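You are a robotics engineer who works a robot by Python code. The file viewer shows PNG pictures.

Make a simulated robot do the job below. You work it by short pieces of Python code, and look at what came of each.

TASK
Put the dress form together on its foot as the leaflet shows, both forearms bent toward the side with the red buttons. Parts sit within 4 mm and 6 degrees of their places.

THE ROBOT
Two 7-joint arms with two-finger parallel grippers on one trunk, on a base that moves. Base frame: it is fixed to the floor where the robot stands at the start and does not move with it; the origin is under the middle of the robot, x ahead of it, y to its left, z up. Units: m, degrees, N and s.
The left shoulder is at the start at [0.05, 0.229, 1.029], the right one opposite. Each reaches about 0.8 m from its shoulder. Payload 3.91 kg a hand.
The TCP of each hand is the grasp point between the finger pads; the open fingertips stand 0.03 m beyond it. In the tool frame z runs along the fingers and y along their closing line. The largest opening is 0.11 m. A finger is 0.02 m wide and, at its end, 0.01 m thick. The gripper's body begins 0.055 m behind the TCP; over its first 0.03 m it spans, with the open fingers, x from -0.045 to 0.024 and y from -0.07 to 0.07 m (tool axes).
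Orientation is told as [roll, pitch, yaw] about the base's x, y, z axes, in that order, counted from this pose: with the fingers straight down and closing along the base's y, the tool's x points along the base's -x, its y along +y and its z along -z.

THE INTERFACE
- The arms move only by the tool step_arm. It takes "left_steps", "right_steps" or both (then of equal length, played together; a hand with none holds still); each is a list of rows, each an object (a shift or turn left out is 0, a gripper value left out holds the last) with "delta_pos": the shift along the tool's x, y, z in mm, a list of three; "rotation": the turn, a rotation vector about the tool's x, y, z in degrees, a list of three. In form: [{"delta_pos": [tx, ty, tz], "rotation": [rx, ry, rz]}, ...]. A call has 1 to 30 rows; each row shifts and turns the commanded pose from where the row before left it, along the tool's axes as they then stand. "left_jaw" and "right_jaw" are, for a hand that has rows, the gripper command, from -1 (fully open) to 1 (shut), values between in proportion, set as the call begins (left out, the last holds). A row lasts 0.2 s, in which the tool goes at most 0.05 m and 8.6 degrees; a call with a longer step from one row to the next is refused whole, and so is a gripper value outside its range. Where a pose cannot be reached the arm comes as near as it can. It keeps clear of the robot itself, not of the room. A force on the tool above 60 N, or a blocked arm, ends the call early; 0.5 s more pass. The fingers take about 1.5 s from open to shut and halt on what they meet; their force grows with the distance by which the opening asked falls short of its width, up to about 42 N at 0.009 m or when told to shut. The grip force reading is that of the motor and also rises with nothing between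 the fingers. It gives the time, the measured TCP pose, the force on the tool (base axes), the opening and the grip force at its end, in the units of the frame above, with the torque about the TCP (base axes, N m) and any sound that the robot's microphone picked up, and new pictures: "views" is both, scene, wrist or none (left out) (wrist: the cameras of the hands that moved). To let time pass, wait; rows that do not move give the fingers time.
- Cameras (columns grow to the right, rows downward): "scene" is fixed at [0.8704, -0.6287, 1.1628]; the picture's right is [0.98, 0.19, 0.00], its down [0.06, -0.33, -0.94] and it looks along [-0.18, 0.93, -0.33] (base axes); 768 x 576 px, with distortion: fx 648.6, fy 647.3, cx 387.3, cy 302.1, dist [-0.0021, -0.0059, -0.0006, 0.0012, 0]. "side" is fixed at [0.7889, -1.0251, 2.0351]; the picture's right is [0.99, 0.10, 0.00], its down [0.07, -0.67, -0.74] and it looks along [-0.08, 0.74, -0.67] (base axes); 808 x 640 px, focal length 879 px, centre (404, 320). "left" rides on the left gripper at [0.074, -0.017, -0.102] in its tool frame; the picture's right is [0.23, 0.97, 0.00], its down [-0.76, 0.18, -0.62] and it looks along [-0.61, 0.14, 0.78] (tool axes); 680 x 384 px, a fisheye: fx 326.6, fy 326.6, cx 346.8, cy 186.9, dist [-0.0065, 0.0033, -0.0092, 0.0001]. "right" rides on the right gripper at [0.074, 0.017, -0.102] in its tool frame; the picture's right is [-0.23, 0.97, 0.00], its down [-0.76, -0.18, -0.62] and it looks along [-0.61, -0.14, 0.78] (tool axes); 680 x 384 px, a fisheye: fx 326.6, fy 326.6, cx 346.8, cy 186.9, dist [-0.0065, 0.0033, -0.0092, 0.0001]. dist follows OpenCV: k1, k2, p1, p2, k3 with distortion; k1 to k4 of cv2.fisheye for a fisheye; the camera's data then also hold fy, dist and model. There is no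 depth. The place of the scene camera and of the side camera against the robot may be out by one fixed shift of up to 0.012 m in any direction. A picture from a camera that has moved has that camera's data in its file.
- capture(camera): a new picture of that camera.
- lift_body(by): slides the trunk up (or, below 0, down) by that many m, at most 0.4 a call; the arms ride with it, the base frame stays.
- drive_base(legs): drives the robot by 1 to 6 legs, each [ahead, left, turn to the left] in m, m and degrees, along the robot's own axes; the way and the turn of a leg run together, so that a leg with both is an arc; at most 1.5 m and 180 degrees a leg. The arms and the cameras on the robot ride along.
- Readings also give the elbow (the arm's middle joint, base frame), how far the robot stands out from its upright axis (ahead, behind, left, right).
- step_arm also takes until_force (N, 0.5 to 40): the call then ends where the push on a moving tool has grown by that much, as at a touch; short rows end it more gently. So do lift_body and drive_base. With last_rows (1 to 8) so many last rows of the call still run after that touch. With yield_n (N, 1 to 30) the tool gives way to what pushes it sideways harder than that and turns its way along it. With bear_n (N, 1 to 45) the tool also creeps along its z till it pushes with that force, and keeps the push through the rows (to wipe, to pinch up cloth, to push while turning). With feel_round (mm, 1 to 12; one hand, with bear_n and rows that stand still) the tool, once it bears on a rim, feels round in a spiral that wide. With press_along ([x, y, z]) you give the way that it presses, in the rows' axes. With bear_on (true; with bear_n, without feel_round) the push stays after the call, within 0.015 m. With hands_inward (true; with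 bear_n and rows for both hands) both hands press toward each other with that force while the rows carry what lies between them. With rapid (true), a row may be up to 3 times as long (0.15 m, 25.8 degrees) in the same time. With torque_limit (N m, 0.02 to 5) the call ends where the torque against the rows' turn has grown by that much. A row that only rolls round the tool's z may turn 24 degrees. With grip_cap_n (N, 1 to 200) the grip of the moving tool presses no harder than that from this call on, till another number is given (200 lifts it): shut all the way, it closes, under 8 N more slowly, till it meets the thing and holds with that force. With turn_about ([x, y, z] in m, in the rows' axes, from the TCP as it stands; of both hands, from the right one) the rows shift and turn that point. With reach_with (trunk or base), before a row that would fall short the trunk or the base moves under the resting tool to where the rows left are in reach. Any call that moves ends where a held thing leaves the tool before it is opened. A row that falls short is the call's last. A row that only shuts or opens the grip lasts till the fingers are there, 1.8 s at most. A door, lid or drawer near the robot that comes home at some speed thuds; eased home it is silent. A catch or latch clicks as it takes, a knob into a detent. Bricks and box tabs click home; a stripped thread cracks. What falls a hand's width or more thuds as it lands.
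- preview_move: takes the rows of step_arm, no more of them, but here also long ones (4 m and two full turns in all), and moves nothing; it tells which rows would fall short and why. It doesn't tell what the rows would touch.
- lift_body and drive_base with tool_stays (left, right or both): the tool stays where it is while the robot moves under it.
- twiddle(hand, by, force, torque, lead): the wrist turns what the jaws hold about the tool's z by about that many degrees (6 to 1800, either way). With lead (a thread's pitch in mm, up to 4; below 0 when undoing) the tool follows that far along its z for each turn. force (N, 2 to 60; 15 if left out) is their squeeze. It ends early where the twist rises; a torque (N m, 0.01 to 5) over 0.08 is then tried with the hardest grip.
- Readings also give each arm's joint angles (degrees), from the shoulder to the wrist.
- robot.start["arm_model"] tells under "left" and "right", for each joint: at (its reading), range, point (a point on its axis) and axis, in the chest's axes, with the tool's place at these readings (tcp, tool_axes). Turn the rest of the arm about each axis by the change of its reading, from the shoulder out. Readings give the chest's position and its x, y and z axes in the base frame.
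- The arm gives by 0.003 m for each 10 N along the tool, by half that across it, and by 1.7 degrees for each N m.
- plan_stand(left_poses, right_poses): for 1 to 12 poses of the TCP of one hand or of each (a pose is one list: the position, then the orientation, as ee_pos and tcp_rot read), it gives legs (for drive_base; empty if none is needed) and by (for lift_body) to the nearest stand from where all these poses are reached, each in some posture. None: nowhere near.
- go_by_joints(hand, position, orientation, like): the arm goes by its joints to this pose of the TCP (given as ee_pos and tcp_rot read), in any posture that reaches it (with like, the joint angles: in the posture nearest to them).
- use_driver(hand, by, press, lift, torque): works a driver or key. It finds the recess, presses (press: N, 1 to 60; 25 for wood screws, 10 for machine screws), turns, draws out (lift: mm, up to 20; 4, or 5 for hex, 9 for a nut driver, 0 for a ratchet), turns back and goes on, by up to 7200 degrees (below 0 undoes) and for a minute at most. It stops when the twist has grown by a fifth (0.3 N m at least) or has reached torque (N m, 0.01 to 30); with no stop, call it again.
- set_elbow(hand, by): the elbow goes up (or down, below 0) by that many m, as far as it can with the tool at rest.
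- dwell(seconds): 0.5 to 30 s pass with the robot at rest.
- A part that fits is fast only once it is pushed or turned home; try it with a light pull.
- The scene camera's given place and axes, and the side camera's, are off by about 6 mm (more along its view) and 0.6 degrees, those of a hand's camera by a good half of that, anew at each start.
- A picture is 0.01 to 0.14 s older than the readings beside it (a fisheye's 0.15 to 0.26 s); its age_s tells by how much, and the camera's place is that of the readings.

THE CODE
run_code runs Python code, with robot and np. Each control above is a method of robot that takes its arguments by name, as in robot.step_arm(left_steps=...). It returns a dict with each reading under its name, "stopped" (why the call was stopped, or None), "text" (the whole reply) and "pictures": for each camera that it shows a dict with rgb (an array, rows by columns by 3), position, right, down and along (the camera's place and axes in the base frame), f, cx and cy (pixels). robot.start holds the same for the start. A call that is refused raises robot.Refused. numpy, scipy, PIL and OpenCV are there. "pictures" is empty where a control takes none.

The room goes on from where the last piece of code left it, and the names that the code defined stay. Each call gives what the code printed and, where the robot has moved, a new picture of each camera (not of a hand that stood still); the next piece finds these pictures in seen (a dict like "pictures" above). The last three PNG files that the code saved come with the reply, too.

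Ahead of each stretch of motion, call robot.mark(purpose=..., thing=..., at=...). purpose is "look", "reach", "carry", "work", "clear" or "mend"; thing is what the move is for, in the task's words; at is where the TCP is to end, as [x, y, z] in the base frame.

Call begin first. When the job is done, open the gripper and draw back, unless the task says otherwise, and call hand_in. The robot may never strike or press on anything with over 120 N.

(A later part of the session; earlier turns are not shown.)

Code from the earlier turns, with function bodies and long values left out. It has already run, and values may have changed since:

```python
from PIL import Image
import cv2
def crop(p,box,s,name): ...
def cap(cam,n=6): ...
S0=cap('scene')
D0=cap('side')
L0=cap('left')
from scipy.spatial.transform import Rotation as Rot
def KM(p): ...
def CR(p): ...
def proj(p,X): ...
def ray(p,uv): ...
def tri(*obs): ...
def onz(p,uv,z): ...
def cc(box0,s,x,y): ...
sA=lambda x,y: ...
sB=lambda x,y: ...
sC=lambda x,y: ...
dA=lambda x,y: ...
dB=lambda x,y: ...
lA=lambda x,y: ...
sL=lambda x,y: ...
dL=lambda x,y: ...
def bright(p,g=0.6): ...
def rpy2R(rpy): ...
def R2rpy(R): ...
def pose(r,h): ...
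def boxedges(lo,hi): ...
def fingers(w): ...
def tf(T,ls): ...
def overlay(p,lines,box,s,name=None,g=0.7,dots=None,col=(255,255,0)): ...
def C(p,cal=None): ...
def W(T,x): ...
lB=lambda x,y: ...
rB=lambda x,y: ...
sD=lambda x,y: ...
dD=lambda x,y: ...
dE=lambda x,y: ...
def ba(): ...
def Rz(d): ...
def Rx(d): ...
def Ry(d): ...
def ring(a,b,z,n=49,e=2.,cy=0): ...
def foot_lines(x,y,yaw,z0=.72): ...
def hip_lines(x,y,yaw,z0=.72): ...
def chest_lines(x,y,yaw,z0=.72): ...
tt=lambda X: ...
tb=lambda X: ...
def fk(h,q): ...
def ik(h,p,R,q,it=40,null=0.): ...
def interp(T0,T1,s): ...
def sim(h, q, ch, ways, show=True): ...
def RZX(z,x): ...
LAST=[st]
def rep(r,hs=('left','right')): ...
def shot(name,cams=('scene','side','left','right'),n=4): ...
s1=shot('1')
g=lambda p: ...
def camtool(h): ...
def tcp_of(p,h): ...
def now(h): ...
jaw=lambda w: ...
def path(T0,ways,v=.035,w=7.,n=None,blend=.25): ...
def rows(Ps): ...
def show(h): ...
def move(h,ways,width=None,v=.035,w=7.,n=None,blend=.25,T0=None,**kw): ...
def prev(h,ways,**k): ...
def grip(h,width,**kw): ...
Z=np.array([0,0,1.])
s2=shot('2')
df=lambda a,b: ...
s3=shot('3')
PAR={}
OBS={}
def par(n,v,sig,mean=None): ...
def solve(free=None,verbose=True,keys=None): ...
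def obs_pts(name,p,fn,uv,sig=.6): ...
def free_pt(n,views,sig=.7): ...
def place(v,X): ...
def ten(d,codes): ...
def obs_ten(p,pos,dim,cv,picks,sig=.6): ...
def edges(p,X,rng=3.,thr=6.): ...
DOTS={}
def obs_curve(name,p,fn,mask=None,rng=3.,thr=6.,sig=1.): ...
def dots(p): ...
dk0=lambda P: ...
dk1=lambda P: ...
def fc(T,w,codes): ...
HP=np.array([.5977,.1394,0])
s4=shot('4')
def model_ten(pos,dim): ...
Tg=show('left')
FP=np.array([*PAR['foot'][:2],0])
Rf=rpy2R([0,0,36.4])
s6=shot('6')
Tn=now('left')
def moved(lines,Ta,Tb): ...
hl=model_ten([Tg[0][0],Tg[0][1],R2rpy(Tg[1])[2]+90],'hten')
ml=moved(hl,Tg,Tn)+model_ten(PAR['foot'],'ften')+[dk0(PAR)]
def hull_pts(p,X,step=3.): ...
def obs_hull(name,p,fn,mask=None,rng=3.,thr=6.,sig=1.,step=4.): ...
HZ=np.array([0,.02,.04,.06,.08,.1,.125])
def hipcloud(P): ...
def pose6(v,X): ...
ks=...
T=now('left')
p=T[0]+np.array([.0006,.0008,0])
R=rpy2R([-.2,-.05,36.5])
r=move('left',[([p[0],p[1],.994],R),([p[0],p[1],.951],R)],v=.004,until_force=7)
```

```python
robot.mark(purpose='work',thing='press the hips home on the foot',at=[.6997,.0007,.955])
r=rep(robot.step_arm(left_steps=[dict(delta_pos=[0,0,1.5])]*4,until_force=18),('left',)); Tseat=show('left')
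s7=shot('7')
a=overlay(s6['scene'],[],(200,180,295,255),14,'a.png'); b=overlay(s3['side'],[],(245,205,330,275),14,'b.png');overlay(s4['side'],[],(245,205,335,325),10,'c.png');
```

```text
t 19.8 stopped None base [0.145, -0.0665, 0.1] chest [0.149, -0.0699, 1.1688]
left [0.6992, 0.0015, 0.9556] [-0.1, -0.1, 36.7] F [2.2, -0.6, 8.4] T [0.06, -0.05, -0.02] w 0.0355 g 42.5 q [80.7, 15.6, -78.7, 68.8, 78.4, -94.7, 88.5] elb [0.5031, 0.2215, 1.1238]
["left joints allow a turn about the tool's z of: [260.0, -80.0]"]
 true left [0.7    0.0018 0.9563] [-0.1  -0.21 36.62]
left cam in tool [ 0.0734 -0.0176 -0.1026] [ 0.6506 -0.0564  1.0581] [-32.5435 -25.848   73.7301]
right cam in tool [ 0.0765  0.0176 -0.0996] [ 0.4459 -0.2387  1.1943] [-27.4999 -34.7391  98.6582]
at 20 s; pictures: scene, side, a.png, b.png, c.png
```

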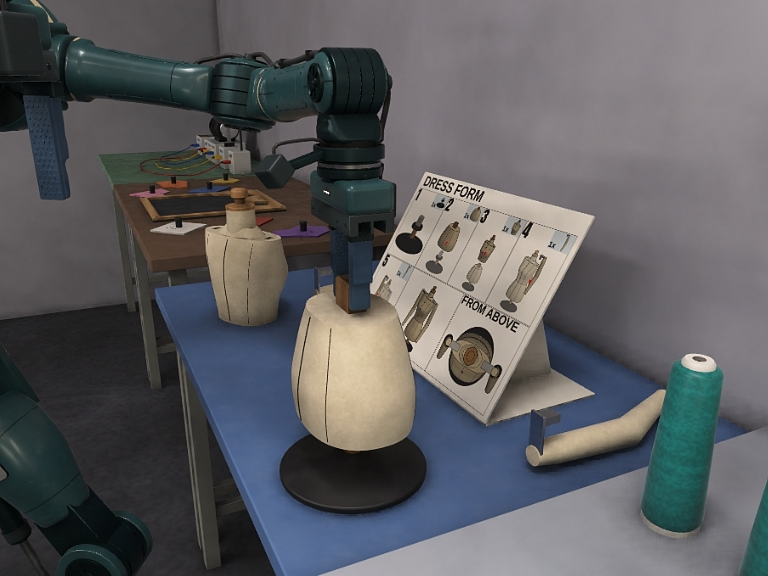

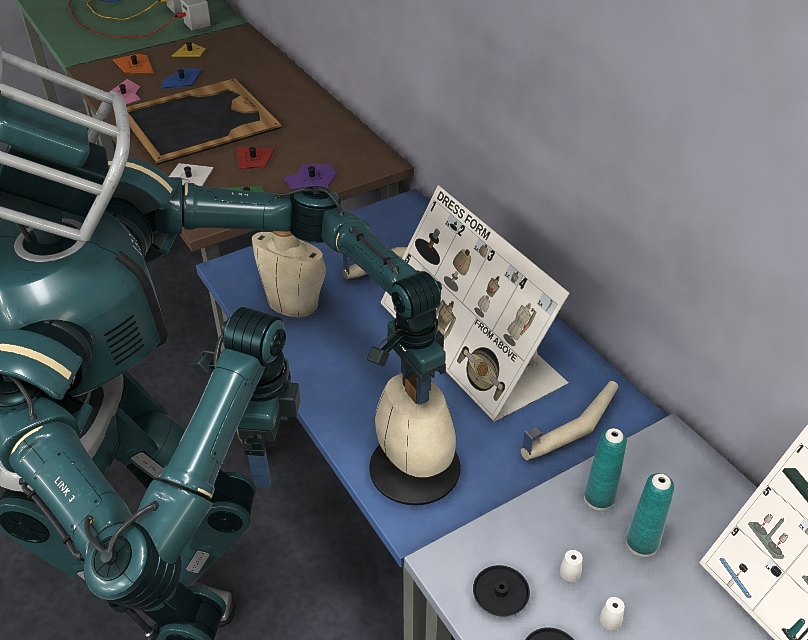

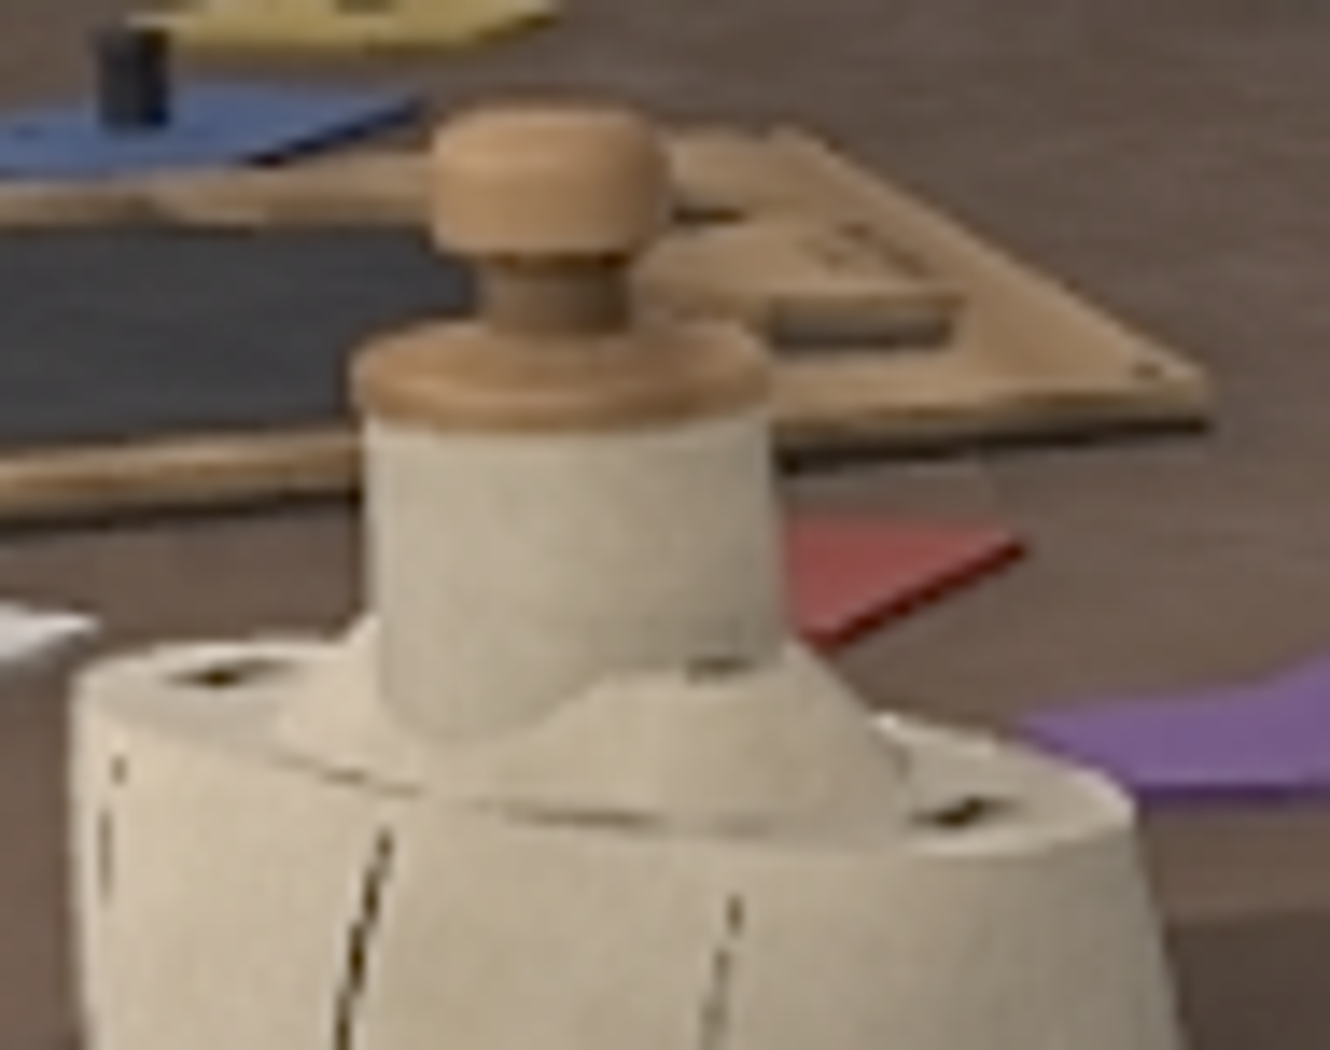

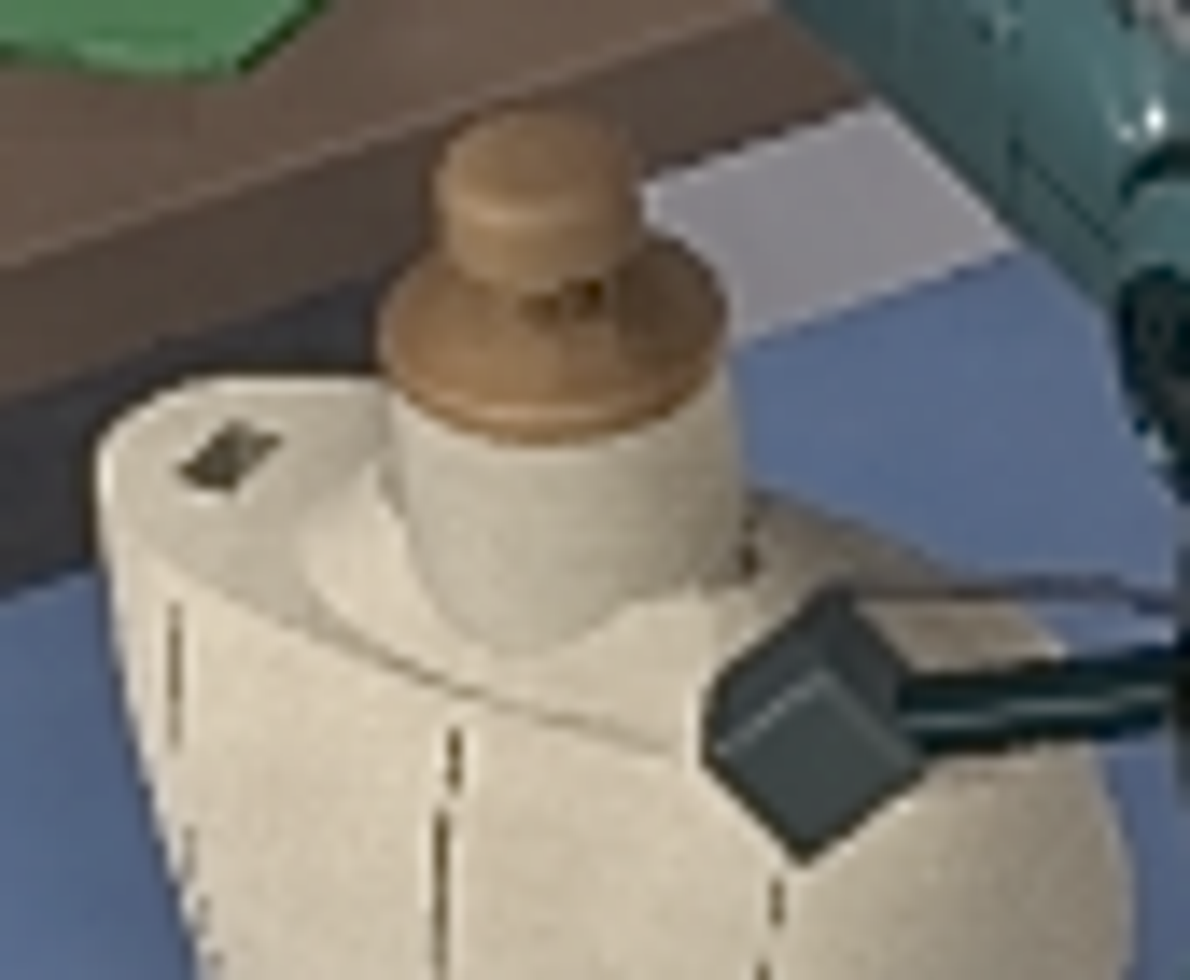

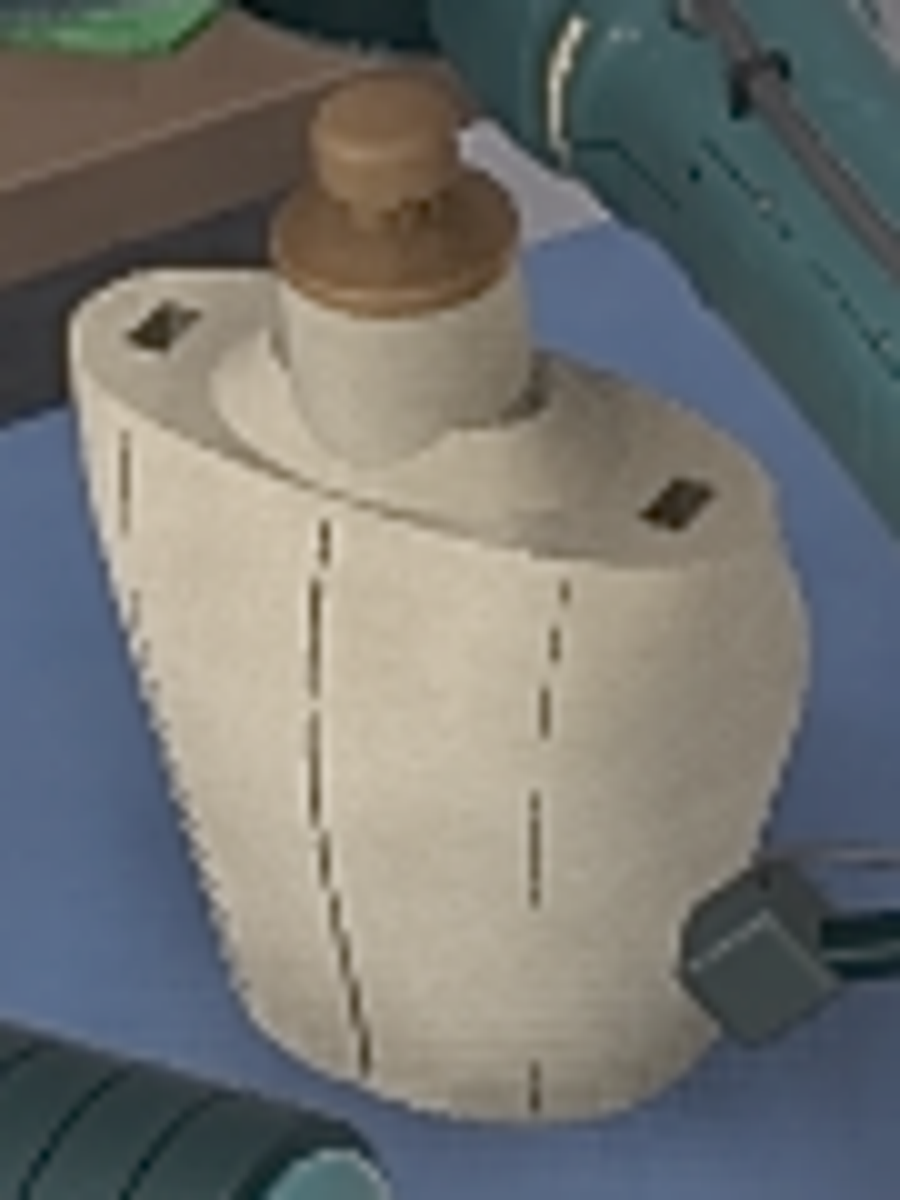

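```python
par('chest0',[.381,.437,156.6],[.02,.02,10]); par('cdim',[.067,.881,.928,.96],[.005,.01,.01,.01])
cpts=lambda P:[[P['cdim'][0],0,P['cdim'][1]],[-P['cdim'][0],0,P['cdim'][1]],[0,0,P['cdim'][2]],[0,0,P['cdim'][3]]]
obs_pts('ch@sc6',s6['scene'],lambda P:place(P['chest0'],cpts(P)),[cc((200,180),14,*a) for a in[(232,673),(968,810),(562,375),(550,122)]],.4)
obs_pts('ch@si4',s4['side'],lambda P:place(P['chest0'],cpts(P)),[cc((245,205),10,*a) for a in[(166,327),(680,505),(396,238),(383,110)]],.4)
obs_pts('ch@le0',L0,lambda P:place(P['chest0'],cpts(P))[1:2],[lA(1310,131)],1.)
obs_curve('dk0',s4['left'],dk0,lambda u,v:(v<165)&(u<222))
solve(verbose=False)
for k in('chest0','cdim','foot','tab'): print(k,PAR[k])
CP=np.array([*PAR['chest0'][:2],0]); Rc=rpy2R([0,0,PAR['chest0'][2]-90])
T=now('left')
wy=[([T[0][0],T[0][1],1.035],T[1]),(CP+Z*1.025,Rc),(CP+Z*1.003,Rc)]
prev('left',wy+[(CP+Z*.935,Rc)])
robot.mark(purpose='clear',thing='hips',at=[T[0][0],T[0][1],1.03])
r=rep(robot.step_arm(left_steps=[dict(delta_pos=[0,0,-5]),dict(delta_pos=[0,0,-.5]),dict(delta_pos=[0,0,-.5])],left_jaw=jaw(.06)),('left',)); show('left')
robot.mark(purpose='reach',thing='chest of the dress form',at=list(CP+Z*.935))
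r=move('left',wy,width=.085,v=.04)
s8=shot('8')
overlay(C(s8['left']),chest_lines(*PAR['chest0'],.721),(140,0,560,260),3,'a.png');
overlay(C(s8['scene']),[],(300,265,410,335),12,'b.png'); overlay(C(s8['side']),[],(380,360,450,425),14,'c.png');
```

```text
chest0 [  0.3804   0.439  157.9692]
cdim [0.066  0.8804 0.9276 0.9599]
foot [  0.6999  -0.0006 125.8214]
tab [0.7217]
every row is in reach
t 20.7 stopped None base [0.145, -0.0665, 0.1] chest [0.1494, -0.0697, 1.1687]
left [0.6989, 0.0002, 0.9547] [-0.1, -0.1, 36.7] F [-0.3, 0.8, 0.9] T [0.02, 0.0, -0.01] w 0.0593 g 0.0 q [80.7, 15.6, -78.6, 69.1, 78.3, -94.8, 88.7] elb [0.5, 0.2237, 1.1233]
["left joints allow a turn about the tool's z of: [260.0, -80.0]"]
 true left [0.6997 0.002  0.9563] [-0.09 -0.2  36.63]
t 24.8 stopped None base [0.145, -0.0665, 0.1] chest [0.1494, -0.0697, 1.1693]
left [0.3811, 0.4383, 1.0047] [0.0, 0.0, 67.6] F [0.4, -0.6, -0.4] T [0.0, -0.01, 0.0] w 0.0858 g 0.0 q [79.1, 116.5, -78.2, 121.3, 95.2, -89.2, 72.9] elb [0.0823, 0.4427, 1.196]
["left joints allow a turn about the tool's z of: [240.0, -100.0]"]
 true left [0.3809 0.439  1.0055] [ 0.14  0.01 67.6 ]
left cam in tool [ 0.0734 -0.0172 -0.1028] [0.369  0.3639 1.1075] [-32.5908 -25.6356  73.7236]
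right cam in tool [ 0.0764  0.0177 -0.0997] [ 0.4463 -0.2385  1.1943] [-27.4498 -34.7281  98.663 ]
at 25 s; pictures: scene, left, side, a.png, b.png, c.png
```

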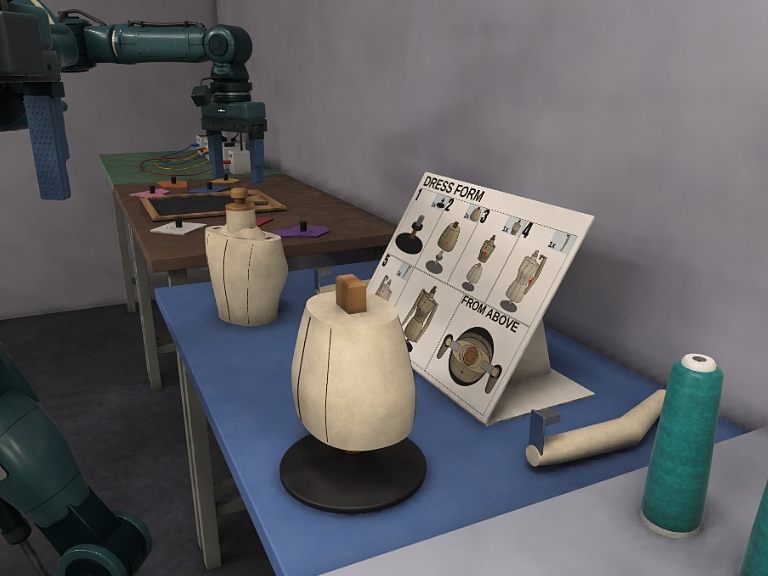

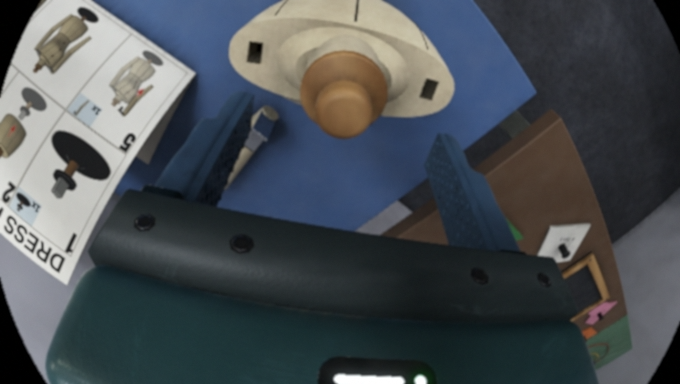

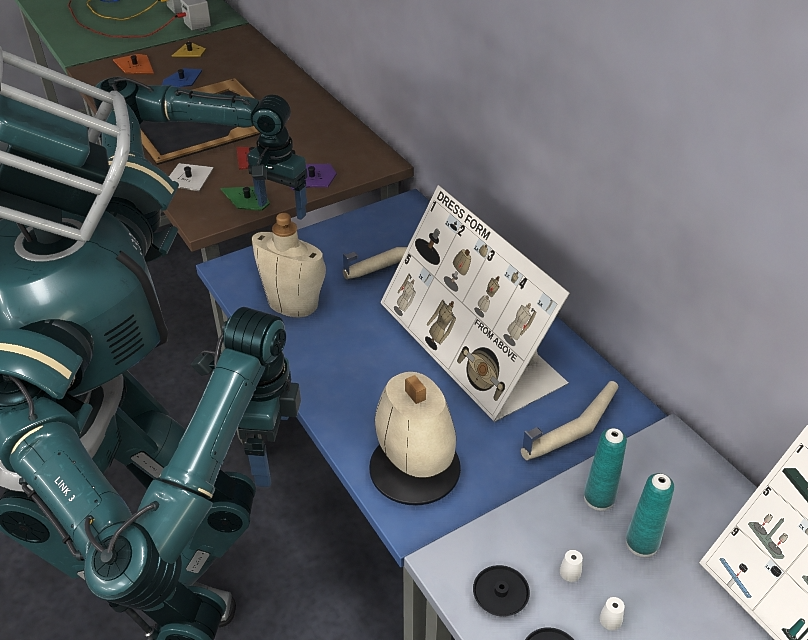

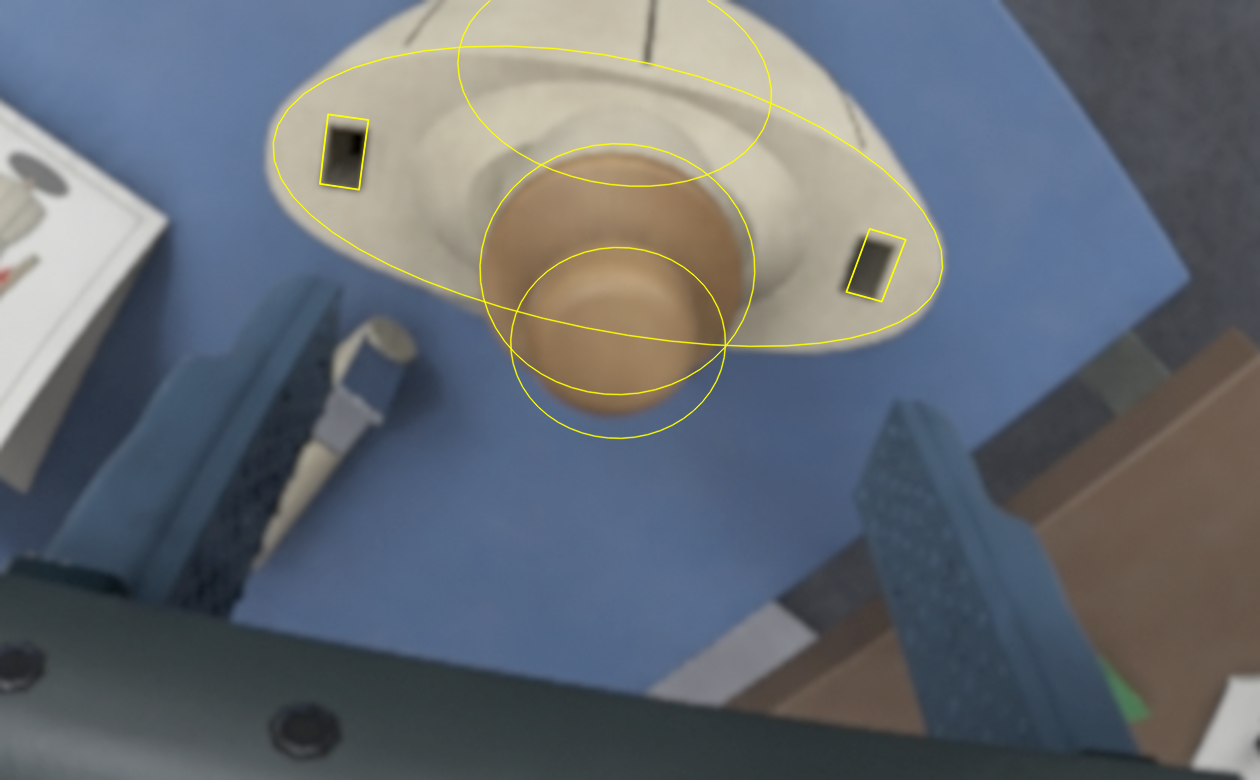

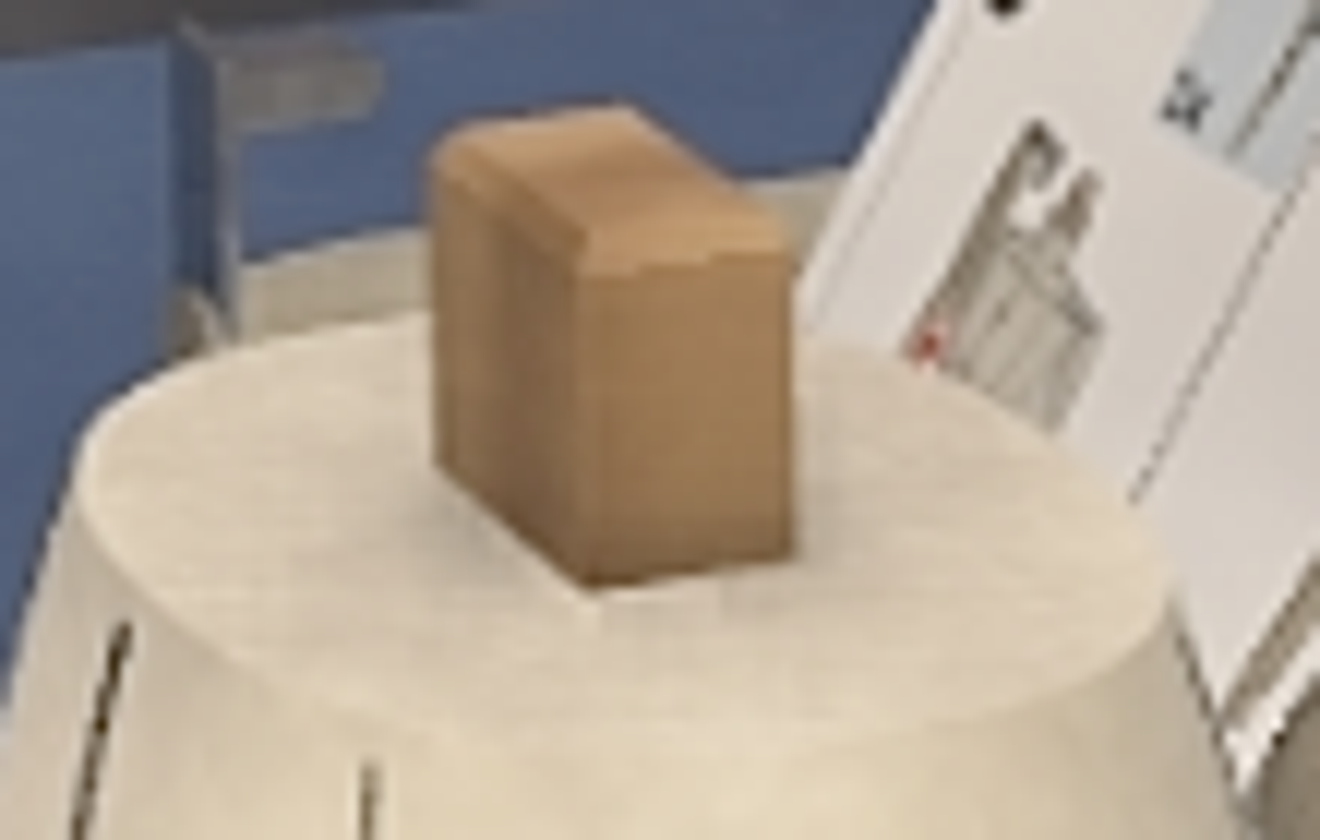

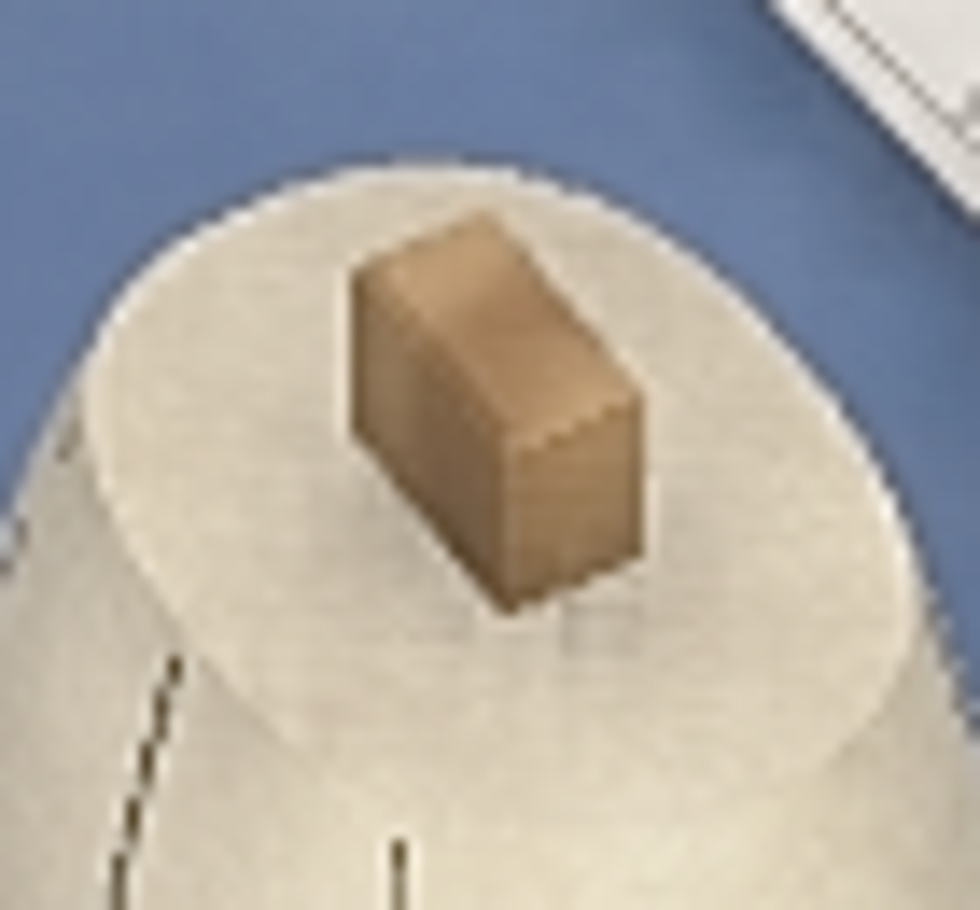

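```python
def C(p,cal=None):
    cal=cal or PAR; c=cal[p['cam']]
    if '_R' not in p: p['_R']=CR(p)
    R=p['_R']; q=dict(p); del q['_R']
    q['position']=p['position']+R.T@c[:3]+cal.get('p:o'+p['cam']+p.get('shot',''),0)
    q['right'],q['down'],q['along']=(R.T@Rot.from_rotvec(c[3:]).as_matrix()).T; return q
def loose(p,s=.0007): par('p:o'+p['cam']+p['shot'],[0,0,0],s)
for p in(L0,s1['right'],s2['left'],s3['left'],s4['left'],s8['left']): loose(p)
obs_pts('ch@le8',s8['left'],lambda P:place(P['chest0'],cpts(P))[0:2],[cc((140,0),3,345,158),cc((140,0),3,870,268)],.5)
free_pt('leaf BL',[(s8['left'],cc((140,0),3,170,220))],1.5)
obs_ten(s4['left'],'hip3','hten',lambda x,y:cc((60,0),3,x,y),{(-1,1,0):(770,289),(1,1,0):(992,339),(1,1,1):(1016,432),(1,-1,1):(971,547),(-1,-1,1):(728,499)},1.)
par('hip8',[.6995,0,126.3,.074],[.02,.02,10,.01])
def obs_ten4(p,pos,dim,cv,picks,sig=.5):
    codes=list(picks); obs_pts(pos+'T@'+p['cam'][:2]+p['shot'],p,lambda P:place(P[pos],ten(P[dim],codes))+Z*P[pos][3],[cv(*picks[c]) for c in codes],sig)
obs_ten4(s8['scene'],'hip8','hten',lambda x,y:cc((300,265),12,x,y),{(1,1,0):(434,464),(-1,1,0):(587,594),(-1,-1,0):(797,558),(1,1,1):(429,165),(-1,1,1):(580,278),(-1,-1,1):(793,250)})
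obs_ten4(s8['side'],'hip8','hten',lambda x,y:cc((380,360),14,x,y),{(1,1,0):(351,430),(-1,1,0):(507,620),(-1,-1,0):(646,553),(1,1,1):(349,273),(-1,1,1):(507,460),(-1,-1,1):(645,395)})
solve(verbose=False)
for k in('chest0','cdim','foot','hip8','hten','tab','left'): print(k,PAR[k])
print({k:(PAR[k]*1000).round(1) for k in PAR if k.startswith('p:o')})
CP=np.array([*PAR['chest0'][:2],0])-PAR['p:oleft8']*[1,1,0]; Rc=rpy2R([0,0,PAR['chest0'][2]-90])
r=move('left',[(CP+Z*.9345,Rc)],v=.022)
s9=shot('9')
overlay(C(s9['left']),chest_lines(*PAR['chest0'],.721),(140,0,560,260),3,'a.png');
```

```text
chest0 [  0.3796   0.4439 189.4745]
cdim [0.0478 0.8699 0.9252 0.9575]
foot [  0.6992   0.     126.0949]
hip8 [  0.6985  -0.0006 127.1071   0.0752]
hten [0.0179 0.01   0.8448 0.873  0.876  0.002 ]
tab [0.7213]
left [-0.0006  0.0029 -0.0002 -0.0052  0.0109 -0.0014]
{'p:oleft0': array([0.6, 0.1, 0.2]), 'p:oright1': array([ 0.3, -0. ,  0. ]), 'p:oleft2': array([ 0.3, -0.1,  0. ]), 'p:oleft3': array([ 0. ,  0.1, -0. ]), 'p:oleft4': array([-0.3, -0.1, -0.3]), 'p:oleft8': array([-0.2, -0.4,  0.3])}
t 26.5 stopped None base [0.145, -0.0665, 0.1] chest [0.1487, -0.0686, 1.1705]
left [0.3795, 0.444, 0.9331] [0.0, 0.0, 99.7] F [0.1, 0.0, -0.1] T [-0.01, -0.04, -0.01] w 0.0858 g 0.1 q [76.4, 115.2, -90.8, 119.9, 88.6, -75.9, 104.4] elb [0.086, 0.447, 1.1964]
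["left joints allow a turn about the tool's z of: [270.0, -60.0]"]
 true left [0.3792 0.4455 0.9329] [ 0.14  0.09 99.44]
left cam in tool [ 0.0723 -0.0173 -0.1019] [0.4087 0.3756 1.035 ] [-32.4979 -25.6482  73.9868]
right cam in tool [ 0.0764  0.0176 -0.0996] [ 0.4464 -0.2384  1.1942] [-27.448  -34.7326  98.6534]
at 27 s; pictures: scene, left, side, a.png
```

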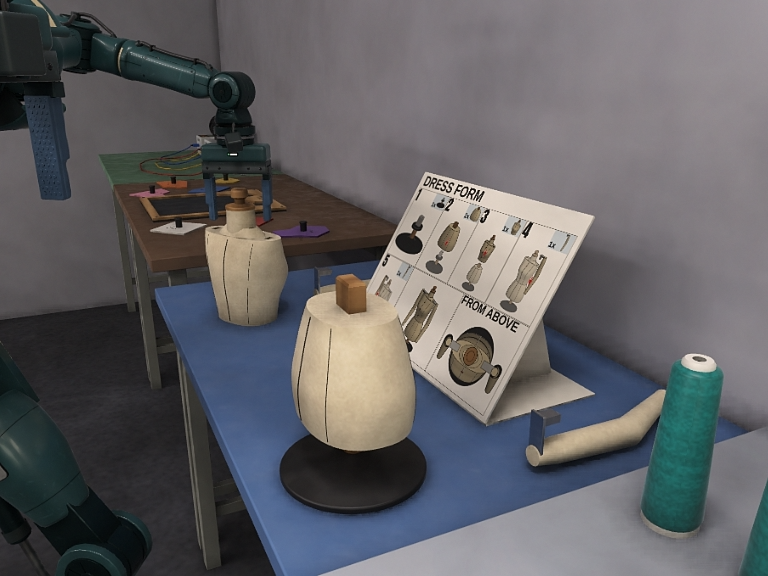

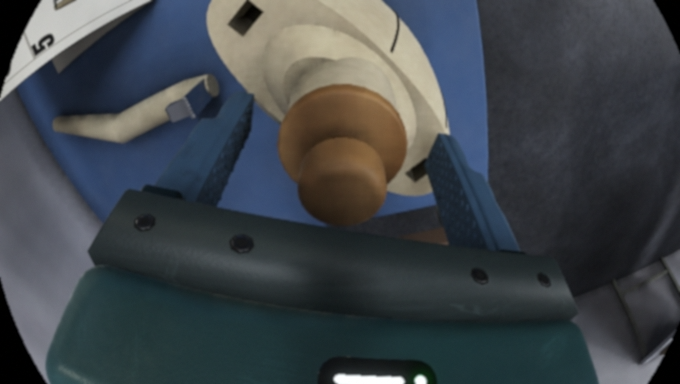

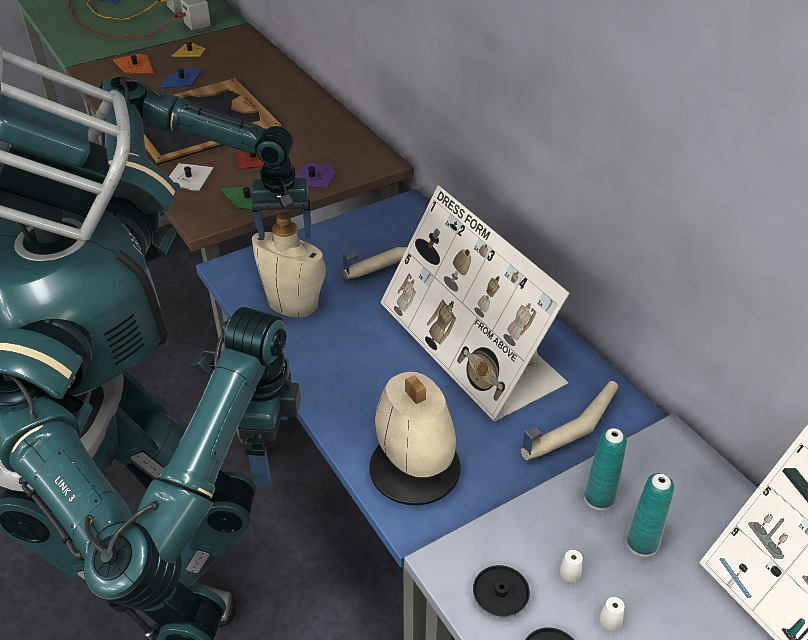

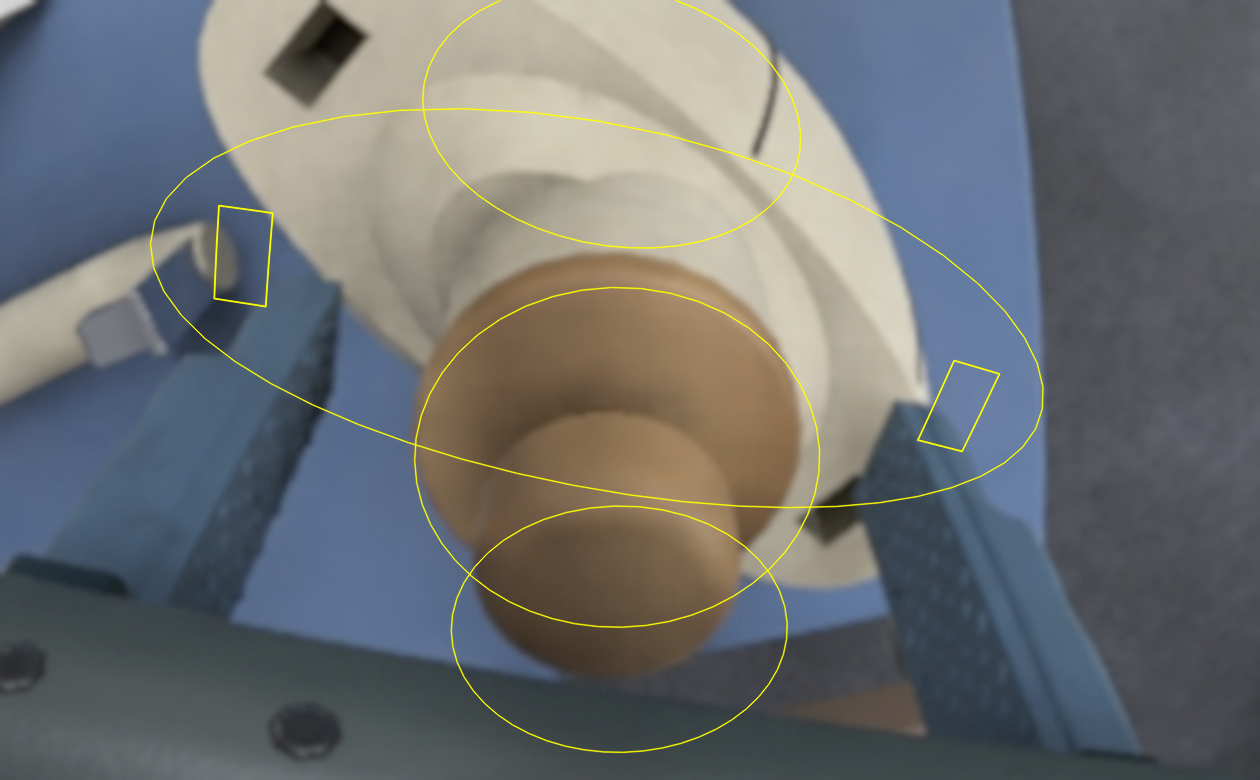

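```python
PAR['chest0']=np.array([.3804,.439,158.]); PAR['cdim']=np.array([.066,.8804,.9276,.96])
obs_pts('ch@le8',s8['left'],lambda P:place(P['chest0'],cpts(P))[0:2],[cc((140,0),3,870,268),cc((140,0),3,345,158)],.5)
par('hole',[.0048,.0078],.002); loose(s9['left'])
def holec(P,side,codes): return [[side*P['cdim'][0]+sx*P['hole'][0],sy*P['hole'][1],P['cdim'][1]] for sx,sy in codes]
obs_pts('hole@le9',s9['left'],lambda P:place(P['chest0'],holec(P,-1,[(-1,-1),(1,-1),(1,1),(-1,1)])+holec(P,1,[(-1,-1),(1,-1)])),[cc((140,0),3,*a) for a in[(262,73),(309,109),(371,36),(323,-3),(797,519),(826,547)]],.7)
solve(verbose=False)
par('cap',[.0265],.002)
capf=lambda P:place(P['chest0'],ring(P['cap'][0],P['cap'][0],P['cdim'][2]-.001,49))
obs_curve('cap',s9['left'],capf,lambda u,v:v<160,4); obs_curve('cap',s8['left'],capf,lambda u,v:v<105,4)
solve(verbose=False)
for k in('chest0','cdim','hole','cap','foot','hip8','tab','left'): print(k,PAR[k])
print({k:(PAR[k]*1000).round(1) for k in PAR if k.startswith('p:o')})
print({k:round(float(np.sqrt(np.mean(np.square(OBS[k](PAR))))),1) for k in OBS if k[:2] in('ch','ho','ca')})
overlay(C(s9['left']),chest_lines(*PAR['chest0'],.721)+[capf(PAR)],(0,0,560,260),2.7,'a.png',dots=dots(s9['left']));
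```

```text
chest0 [  0.3809   0.4407 158.328 ]
cdim [0.0659 0.8789 0.9264 0.9586]
hole [0.0052 0.0081]
cap [0.0263]
foot [  0.6995  -0.0006 126.0282]
hip8 [  0.6988  -0.0007 127.138    0.0752]
tab [0.7214]
left [ 0.0003  0.0027  0.0006 -0.0074  0.0073 -0.001 ]
{'p:oleft0': array([ 0.5, -0.2,  0.1]), 'p:oright1': array([ 0.3, -0.1,  0. ]), 'p:oleft2': array([ 0.2, -0.3, -0. ]), 'p:oleft3': array([-0. , -0.1,  0. ]), 'p:oleft4': array([-0.4, -0.3, -0.2]), 'p:oleft8': array([-0.1,  0.4, -0.9]), 'p:oleft9': array([-0.6, -0.8,  1.1])}
{'chest hole L@sc0': 0.0, 'chest hole L@si0': 0.1, 'chest hole R@sc0': 0.3, 'chest hole R@le0': 0.1, 'ch@sc6': 0.4, 'ch@si4': 0.5, 'ch@le0': 0.4, 'ch@le8': 1.1, 'hole@le9': 0.6, 'cap@le9': 0.7, 'cap@le8': 1.2}
at 27 s; pictures: a.png
```

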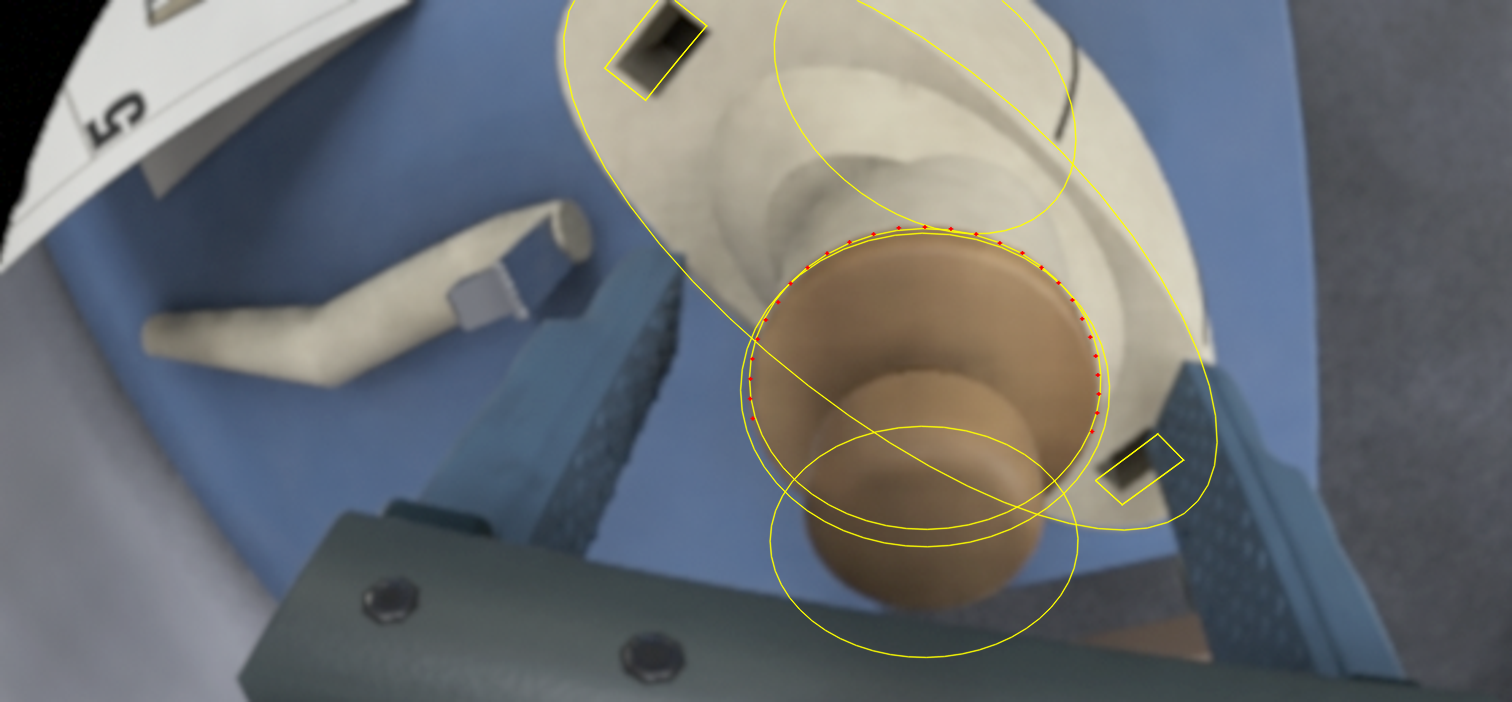

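```python
T=now('left'); d=T[1].T@np.array([2.3,-4.0,0])
r=rep(robot.step_arm(left_steps=[dict(delta_pos=d.tolist())],left_jaw=jaw(.064)),('left',))
r=grip('left',0); Tg=show('left')
s10=shot('10')
overlay(C(s10['left']),chest_lines(*PAR['chest0'],.7195)+[capf(PAR)],(0,0,560,260),2.7,'a.png');
```

```text
t 27.3 stopped None base [0.145, -0.0665, 0.1] chest [0.1486, -0.0687, 1.1705]
left [0.3811, 0.4398, 0.9329] [0.0, 0.0, 99.7] F [0.4, -0.5, -1.2] T [-0.02, 0.02, 0.01] w 0.0647 g 0.0 q [76.3, 114.7, -90.6, 120.3, 88.4, -76.0, 105.4] elb [0.0912, 0.453, 1.199]
["left joints allow a turn about the tool's z of: [270.0, -60.0]"]
t 28.5 stopped None base [0.145, -0.0665, 0.1] chest [0.1486, -0.0687, 1.1705]
left [0.3811, 0.4398, 0.9328] [0.0, 0.0, 99.7] F [0.0, 0.7, -0.3] T [0.0, -0.02, -0.01] w 0.0512 g 42.1 q [76.3, 114.7, -90.6, 120.3, 88.4, -76.0, 105.4] elb [0.0912, 0.453, 1.199]
['left_mean force: [0.32, 0.07, 0.11]', 'right_mean force: [0.04, -0.01, 0.31]', "left joints allow a turn about the tool's z of: [270.0, -60.0]"]
 true left [0.3826 0.441  0.933 ] [ 0.16  0.05 99.52]
left cam in tool [ 0.073  -0.0192 -0.1022] [0.4123 0.3711 1.035 ] [-32.5533 -25.6451  73.9098]
right cam in tool [ 0.0764  0.0177 -0.0997] [ 0.4464 -0.2384  1.1943] [-27.4586 -34.7264  98.6593]
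at 29 s; pictures: scene, left, side, a.png
```

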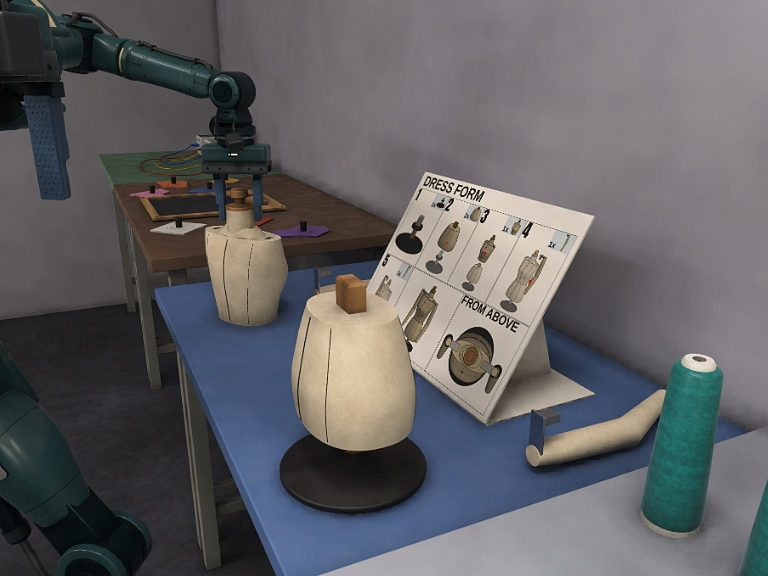

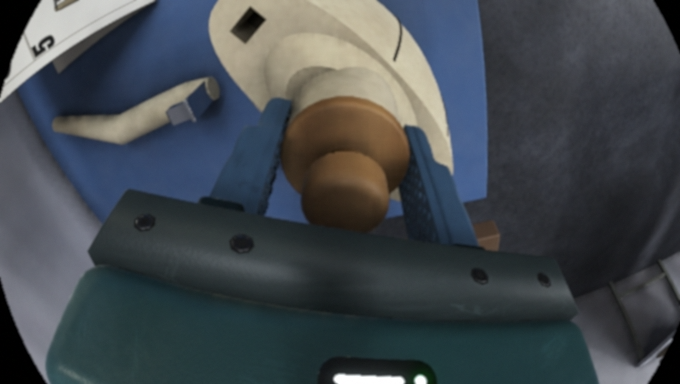

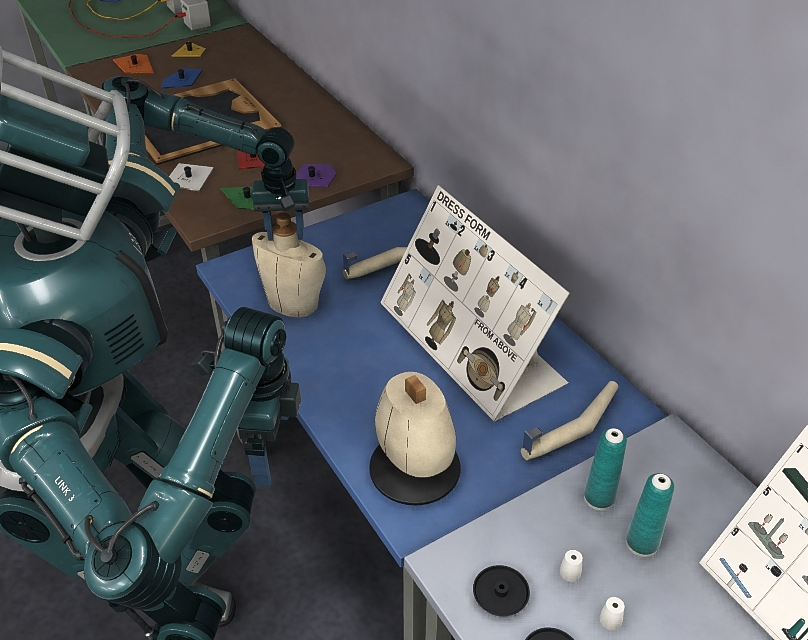

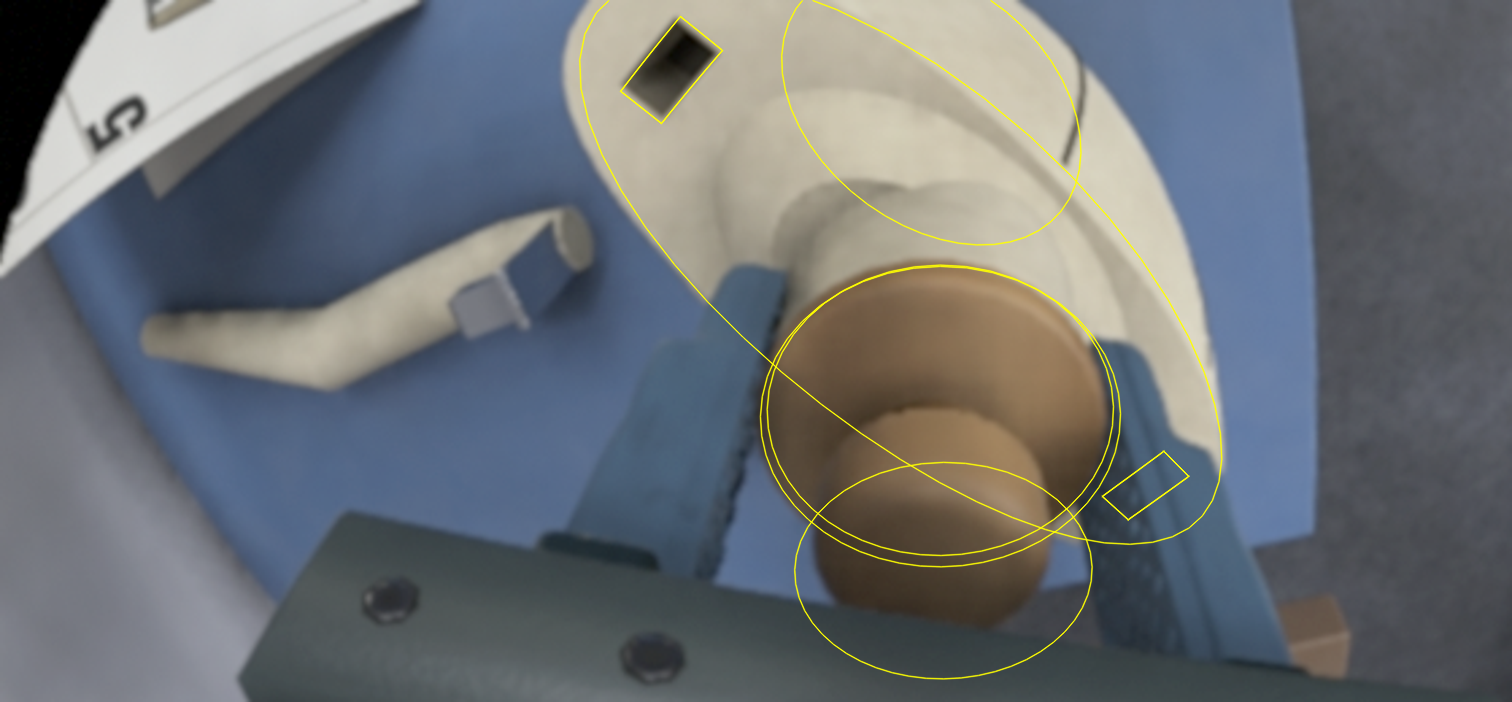

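```python
def now(h):
    T=tcp_of(robot.capture(camera=h)['pictures'][h],h); return interp(T,pose(LAST[0],h),.5)
FP=np.array([.6992,0.0002,0]); CP=np.array([.381,.4405,0]); Rf=rpy2R([0,0,68.1])
wy=[(CP+Z*1.03,rpy2R([0,0,99.6])),(CP*.4+FP*.6+Z*1.19,rpy2R([0,0,78])),(FP+Z*1.177,Rf)]
txt=robot.preview_move(left_steps=rows(path(now('left'),wy,v=.035)))['text']; print(txt)
if txt.startswith('every row'):
    robot.mark(purpose='carry',thing='chest onto the hips',at=list(FP+Z*1.132))
    r=move('left',wy,v=.035)
    s11=shot('11'); Tn=now('left')
    cl=moved(chest_lines(*PAR['chest0'],.7214)[1:]+[place(PAR['chest0'],ring(.057,.044,.7214,49,2.33))],(np.array([.381,.4405,.933]),Tg[1]),Tn)
    overlay(C(s11['scene']),cl,(260,40,450,340),4.3,'a.png'); overlay(C(s11['right']),cl,(440,60,680,384),4,'b.png')
    Image.fromarray(np.dstack([g(s10['left']),g(s11['left']),g(s11['left'])]).astype(np.uint8)[:260,180:500]).resize((1120,910),Image.BICUBIC).save('c.png')
```

```text
every row is in reach
t 33.4 stopped None base [0.145, -0.0665, 0.1] chest [0.1502, -0.0684, 1.1699]
left [0.7013, 0.0018, 1.1762] [0.1, -0.2, 68.5] F [-0.4, 1.0, -4.3] T [-0.01, 0.01, -0.01] w 0.0512 g 41.6 q [112.8, 10.0, -93.0, 54.0, 107.7, -104.0, 114.1] elb [0.4836, 0.1935, 1.2883]
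["left joints allow a turn about the tool's z of: [280.0, -60.0]"]
 true left [0.7009 0.0017 1.1754] [ 0.09 -0.22 68.49]
left cam in tool [ 0.0746 -0.0167 -0.1004] [ 0.6895 -0.0741  1.2763] [-32.4858 -25.7884  73.6756]
right cam in tool [ 0.0737  0.0175 -0.1022] [ 0.4477 -0.2386  1.1953] [-27.4795 -34.4952  98.806 ]
at 33 s; pictures: scene, left, side, a.png, b.png, c.png
```

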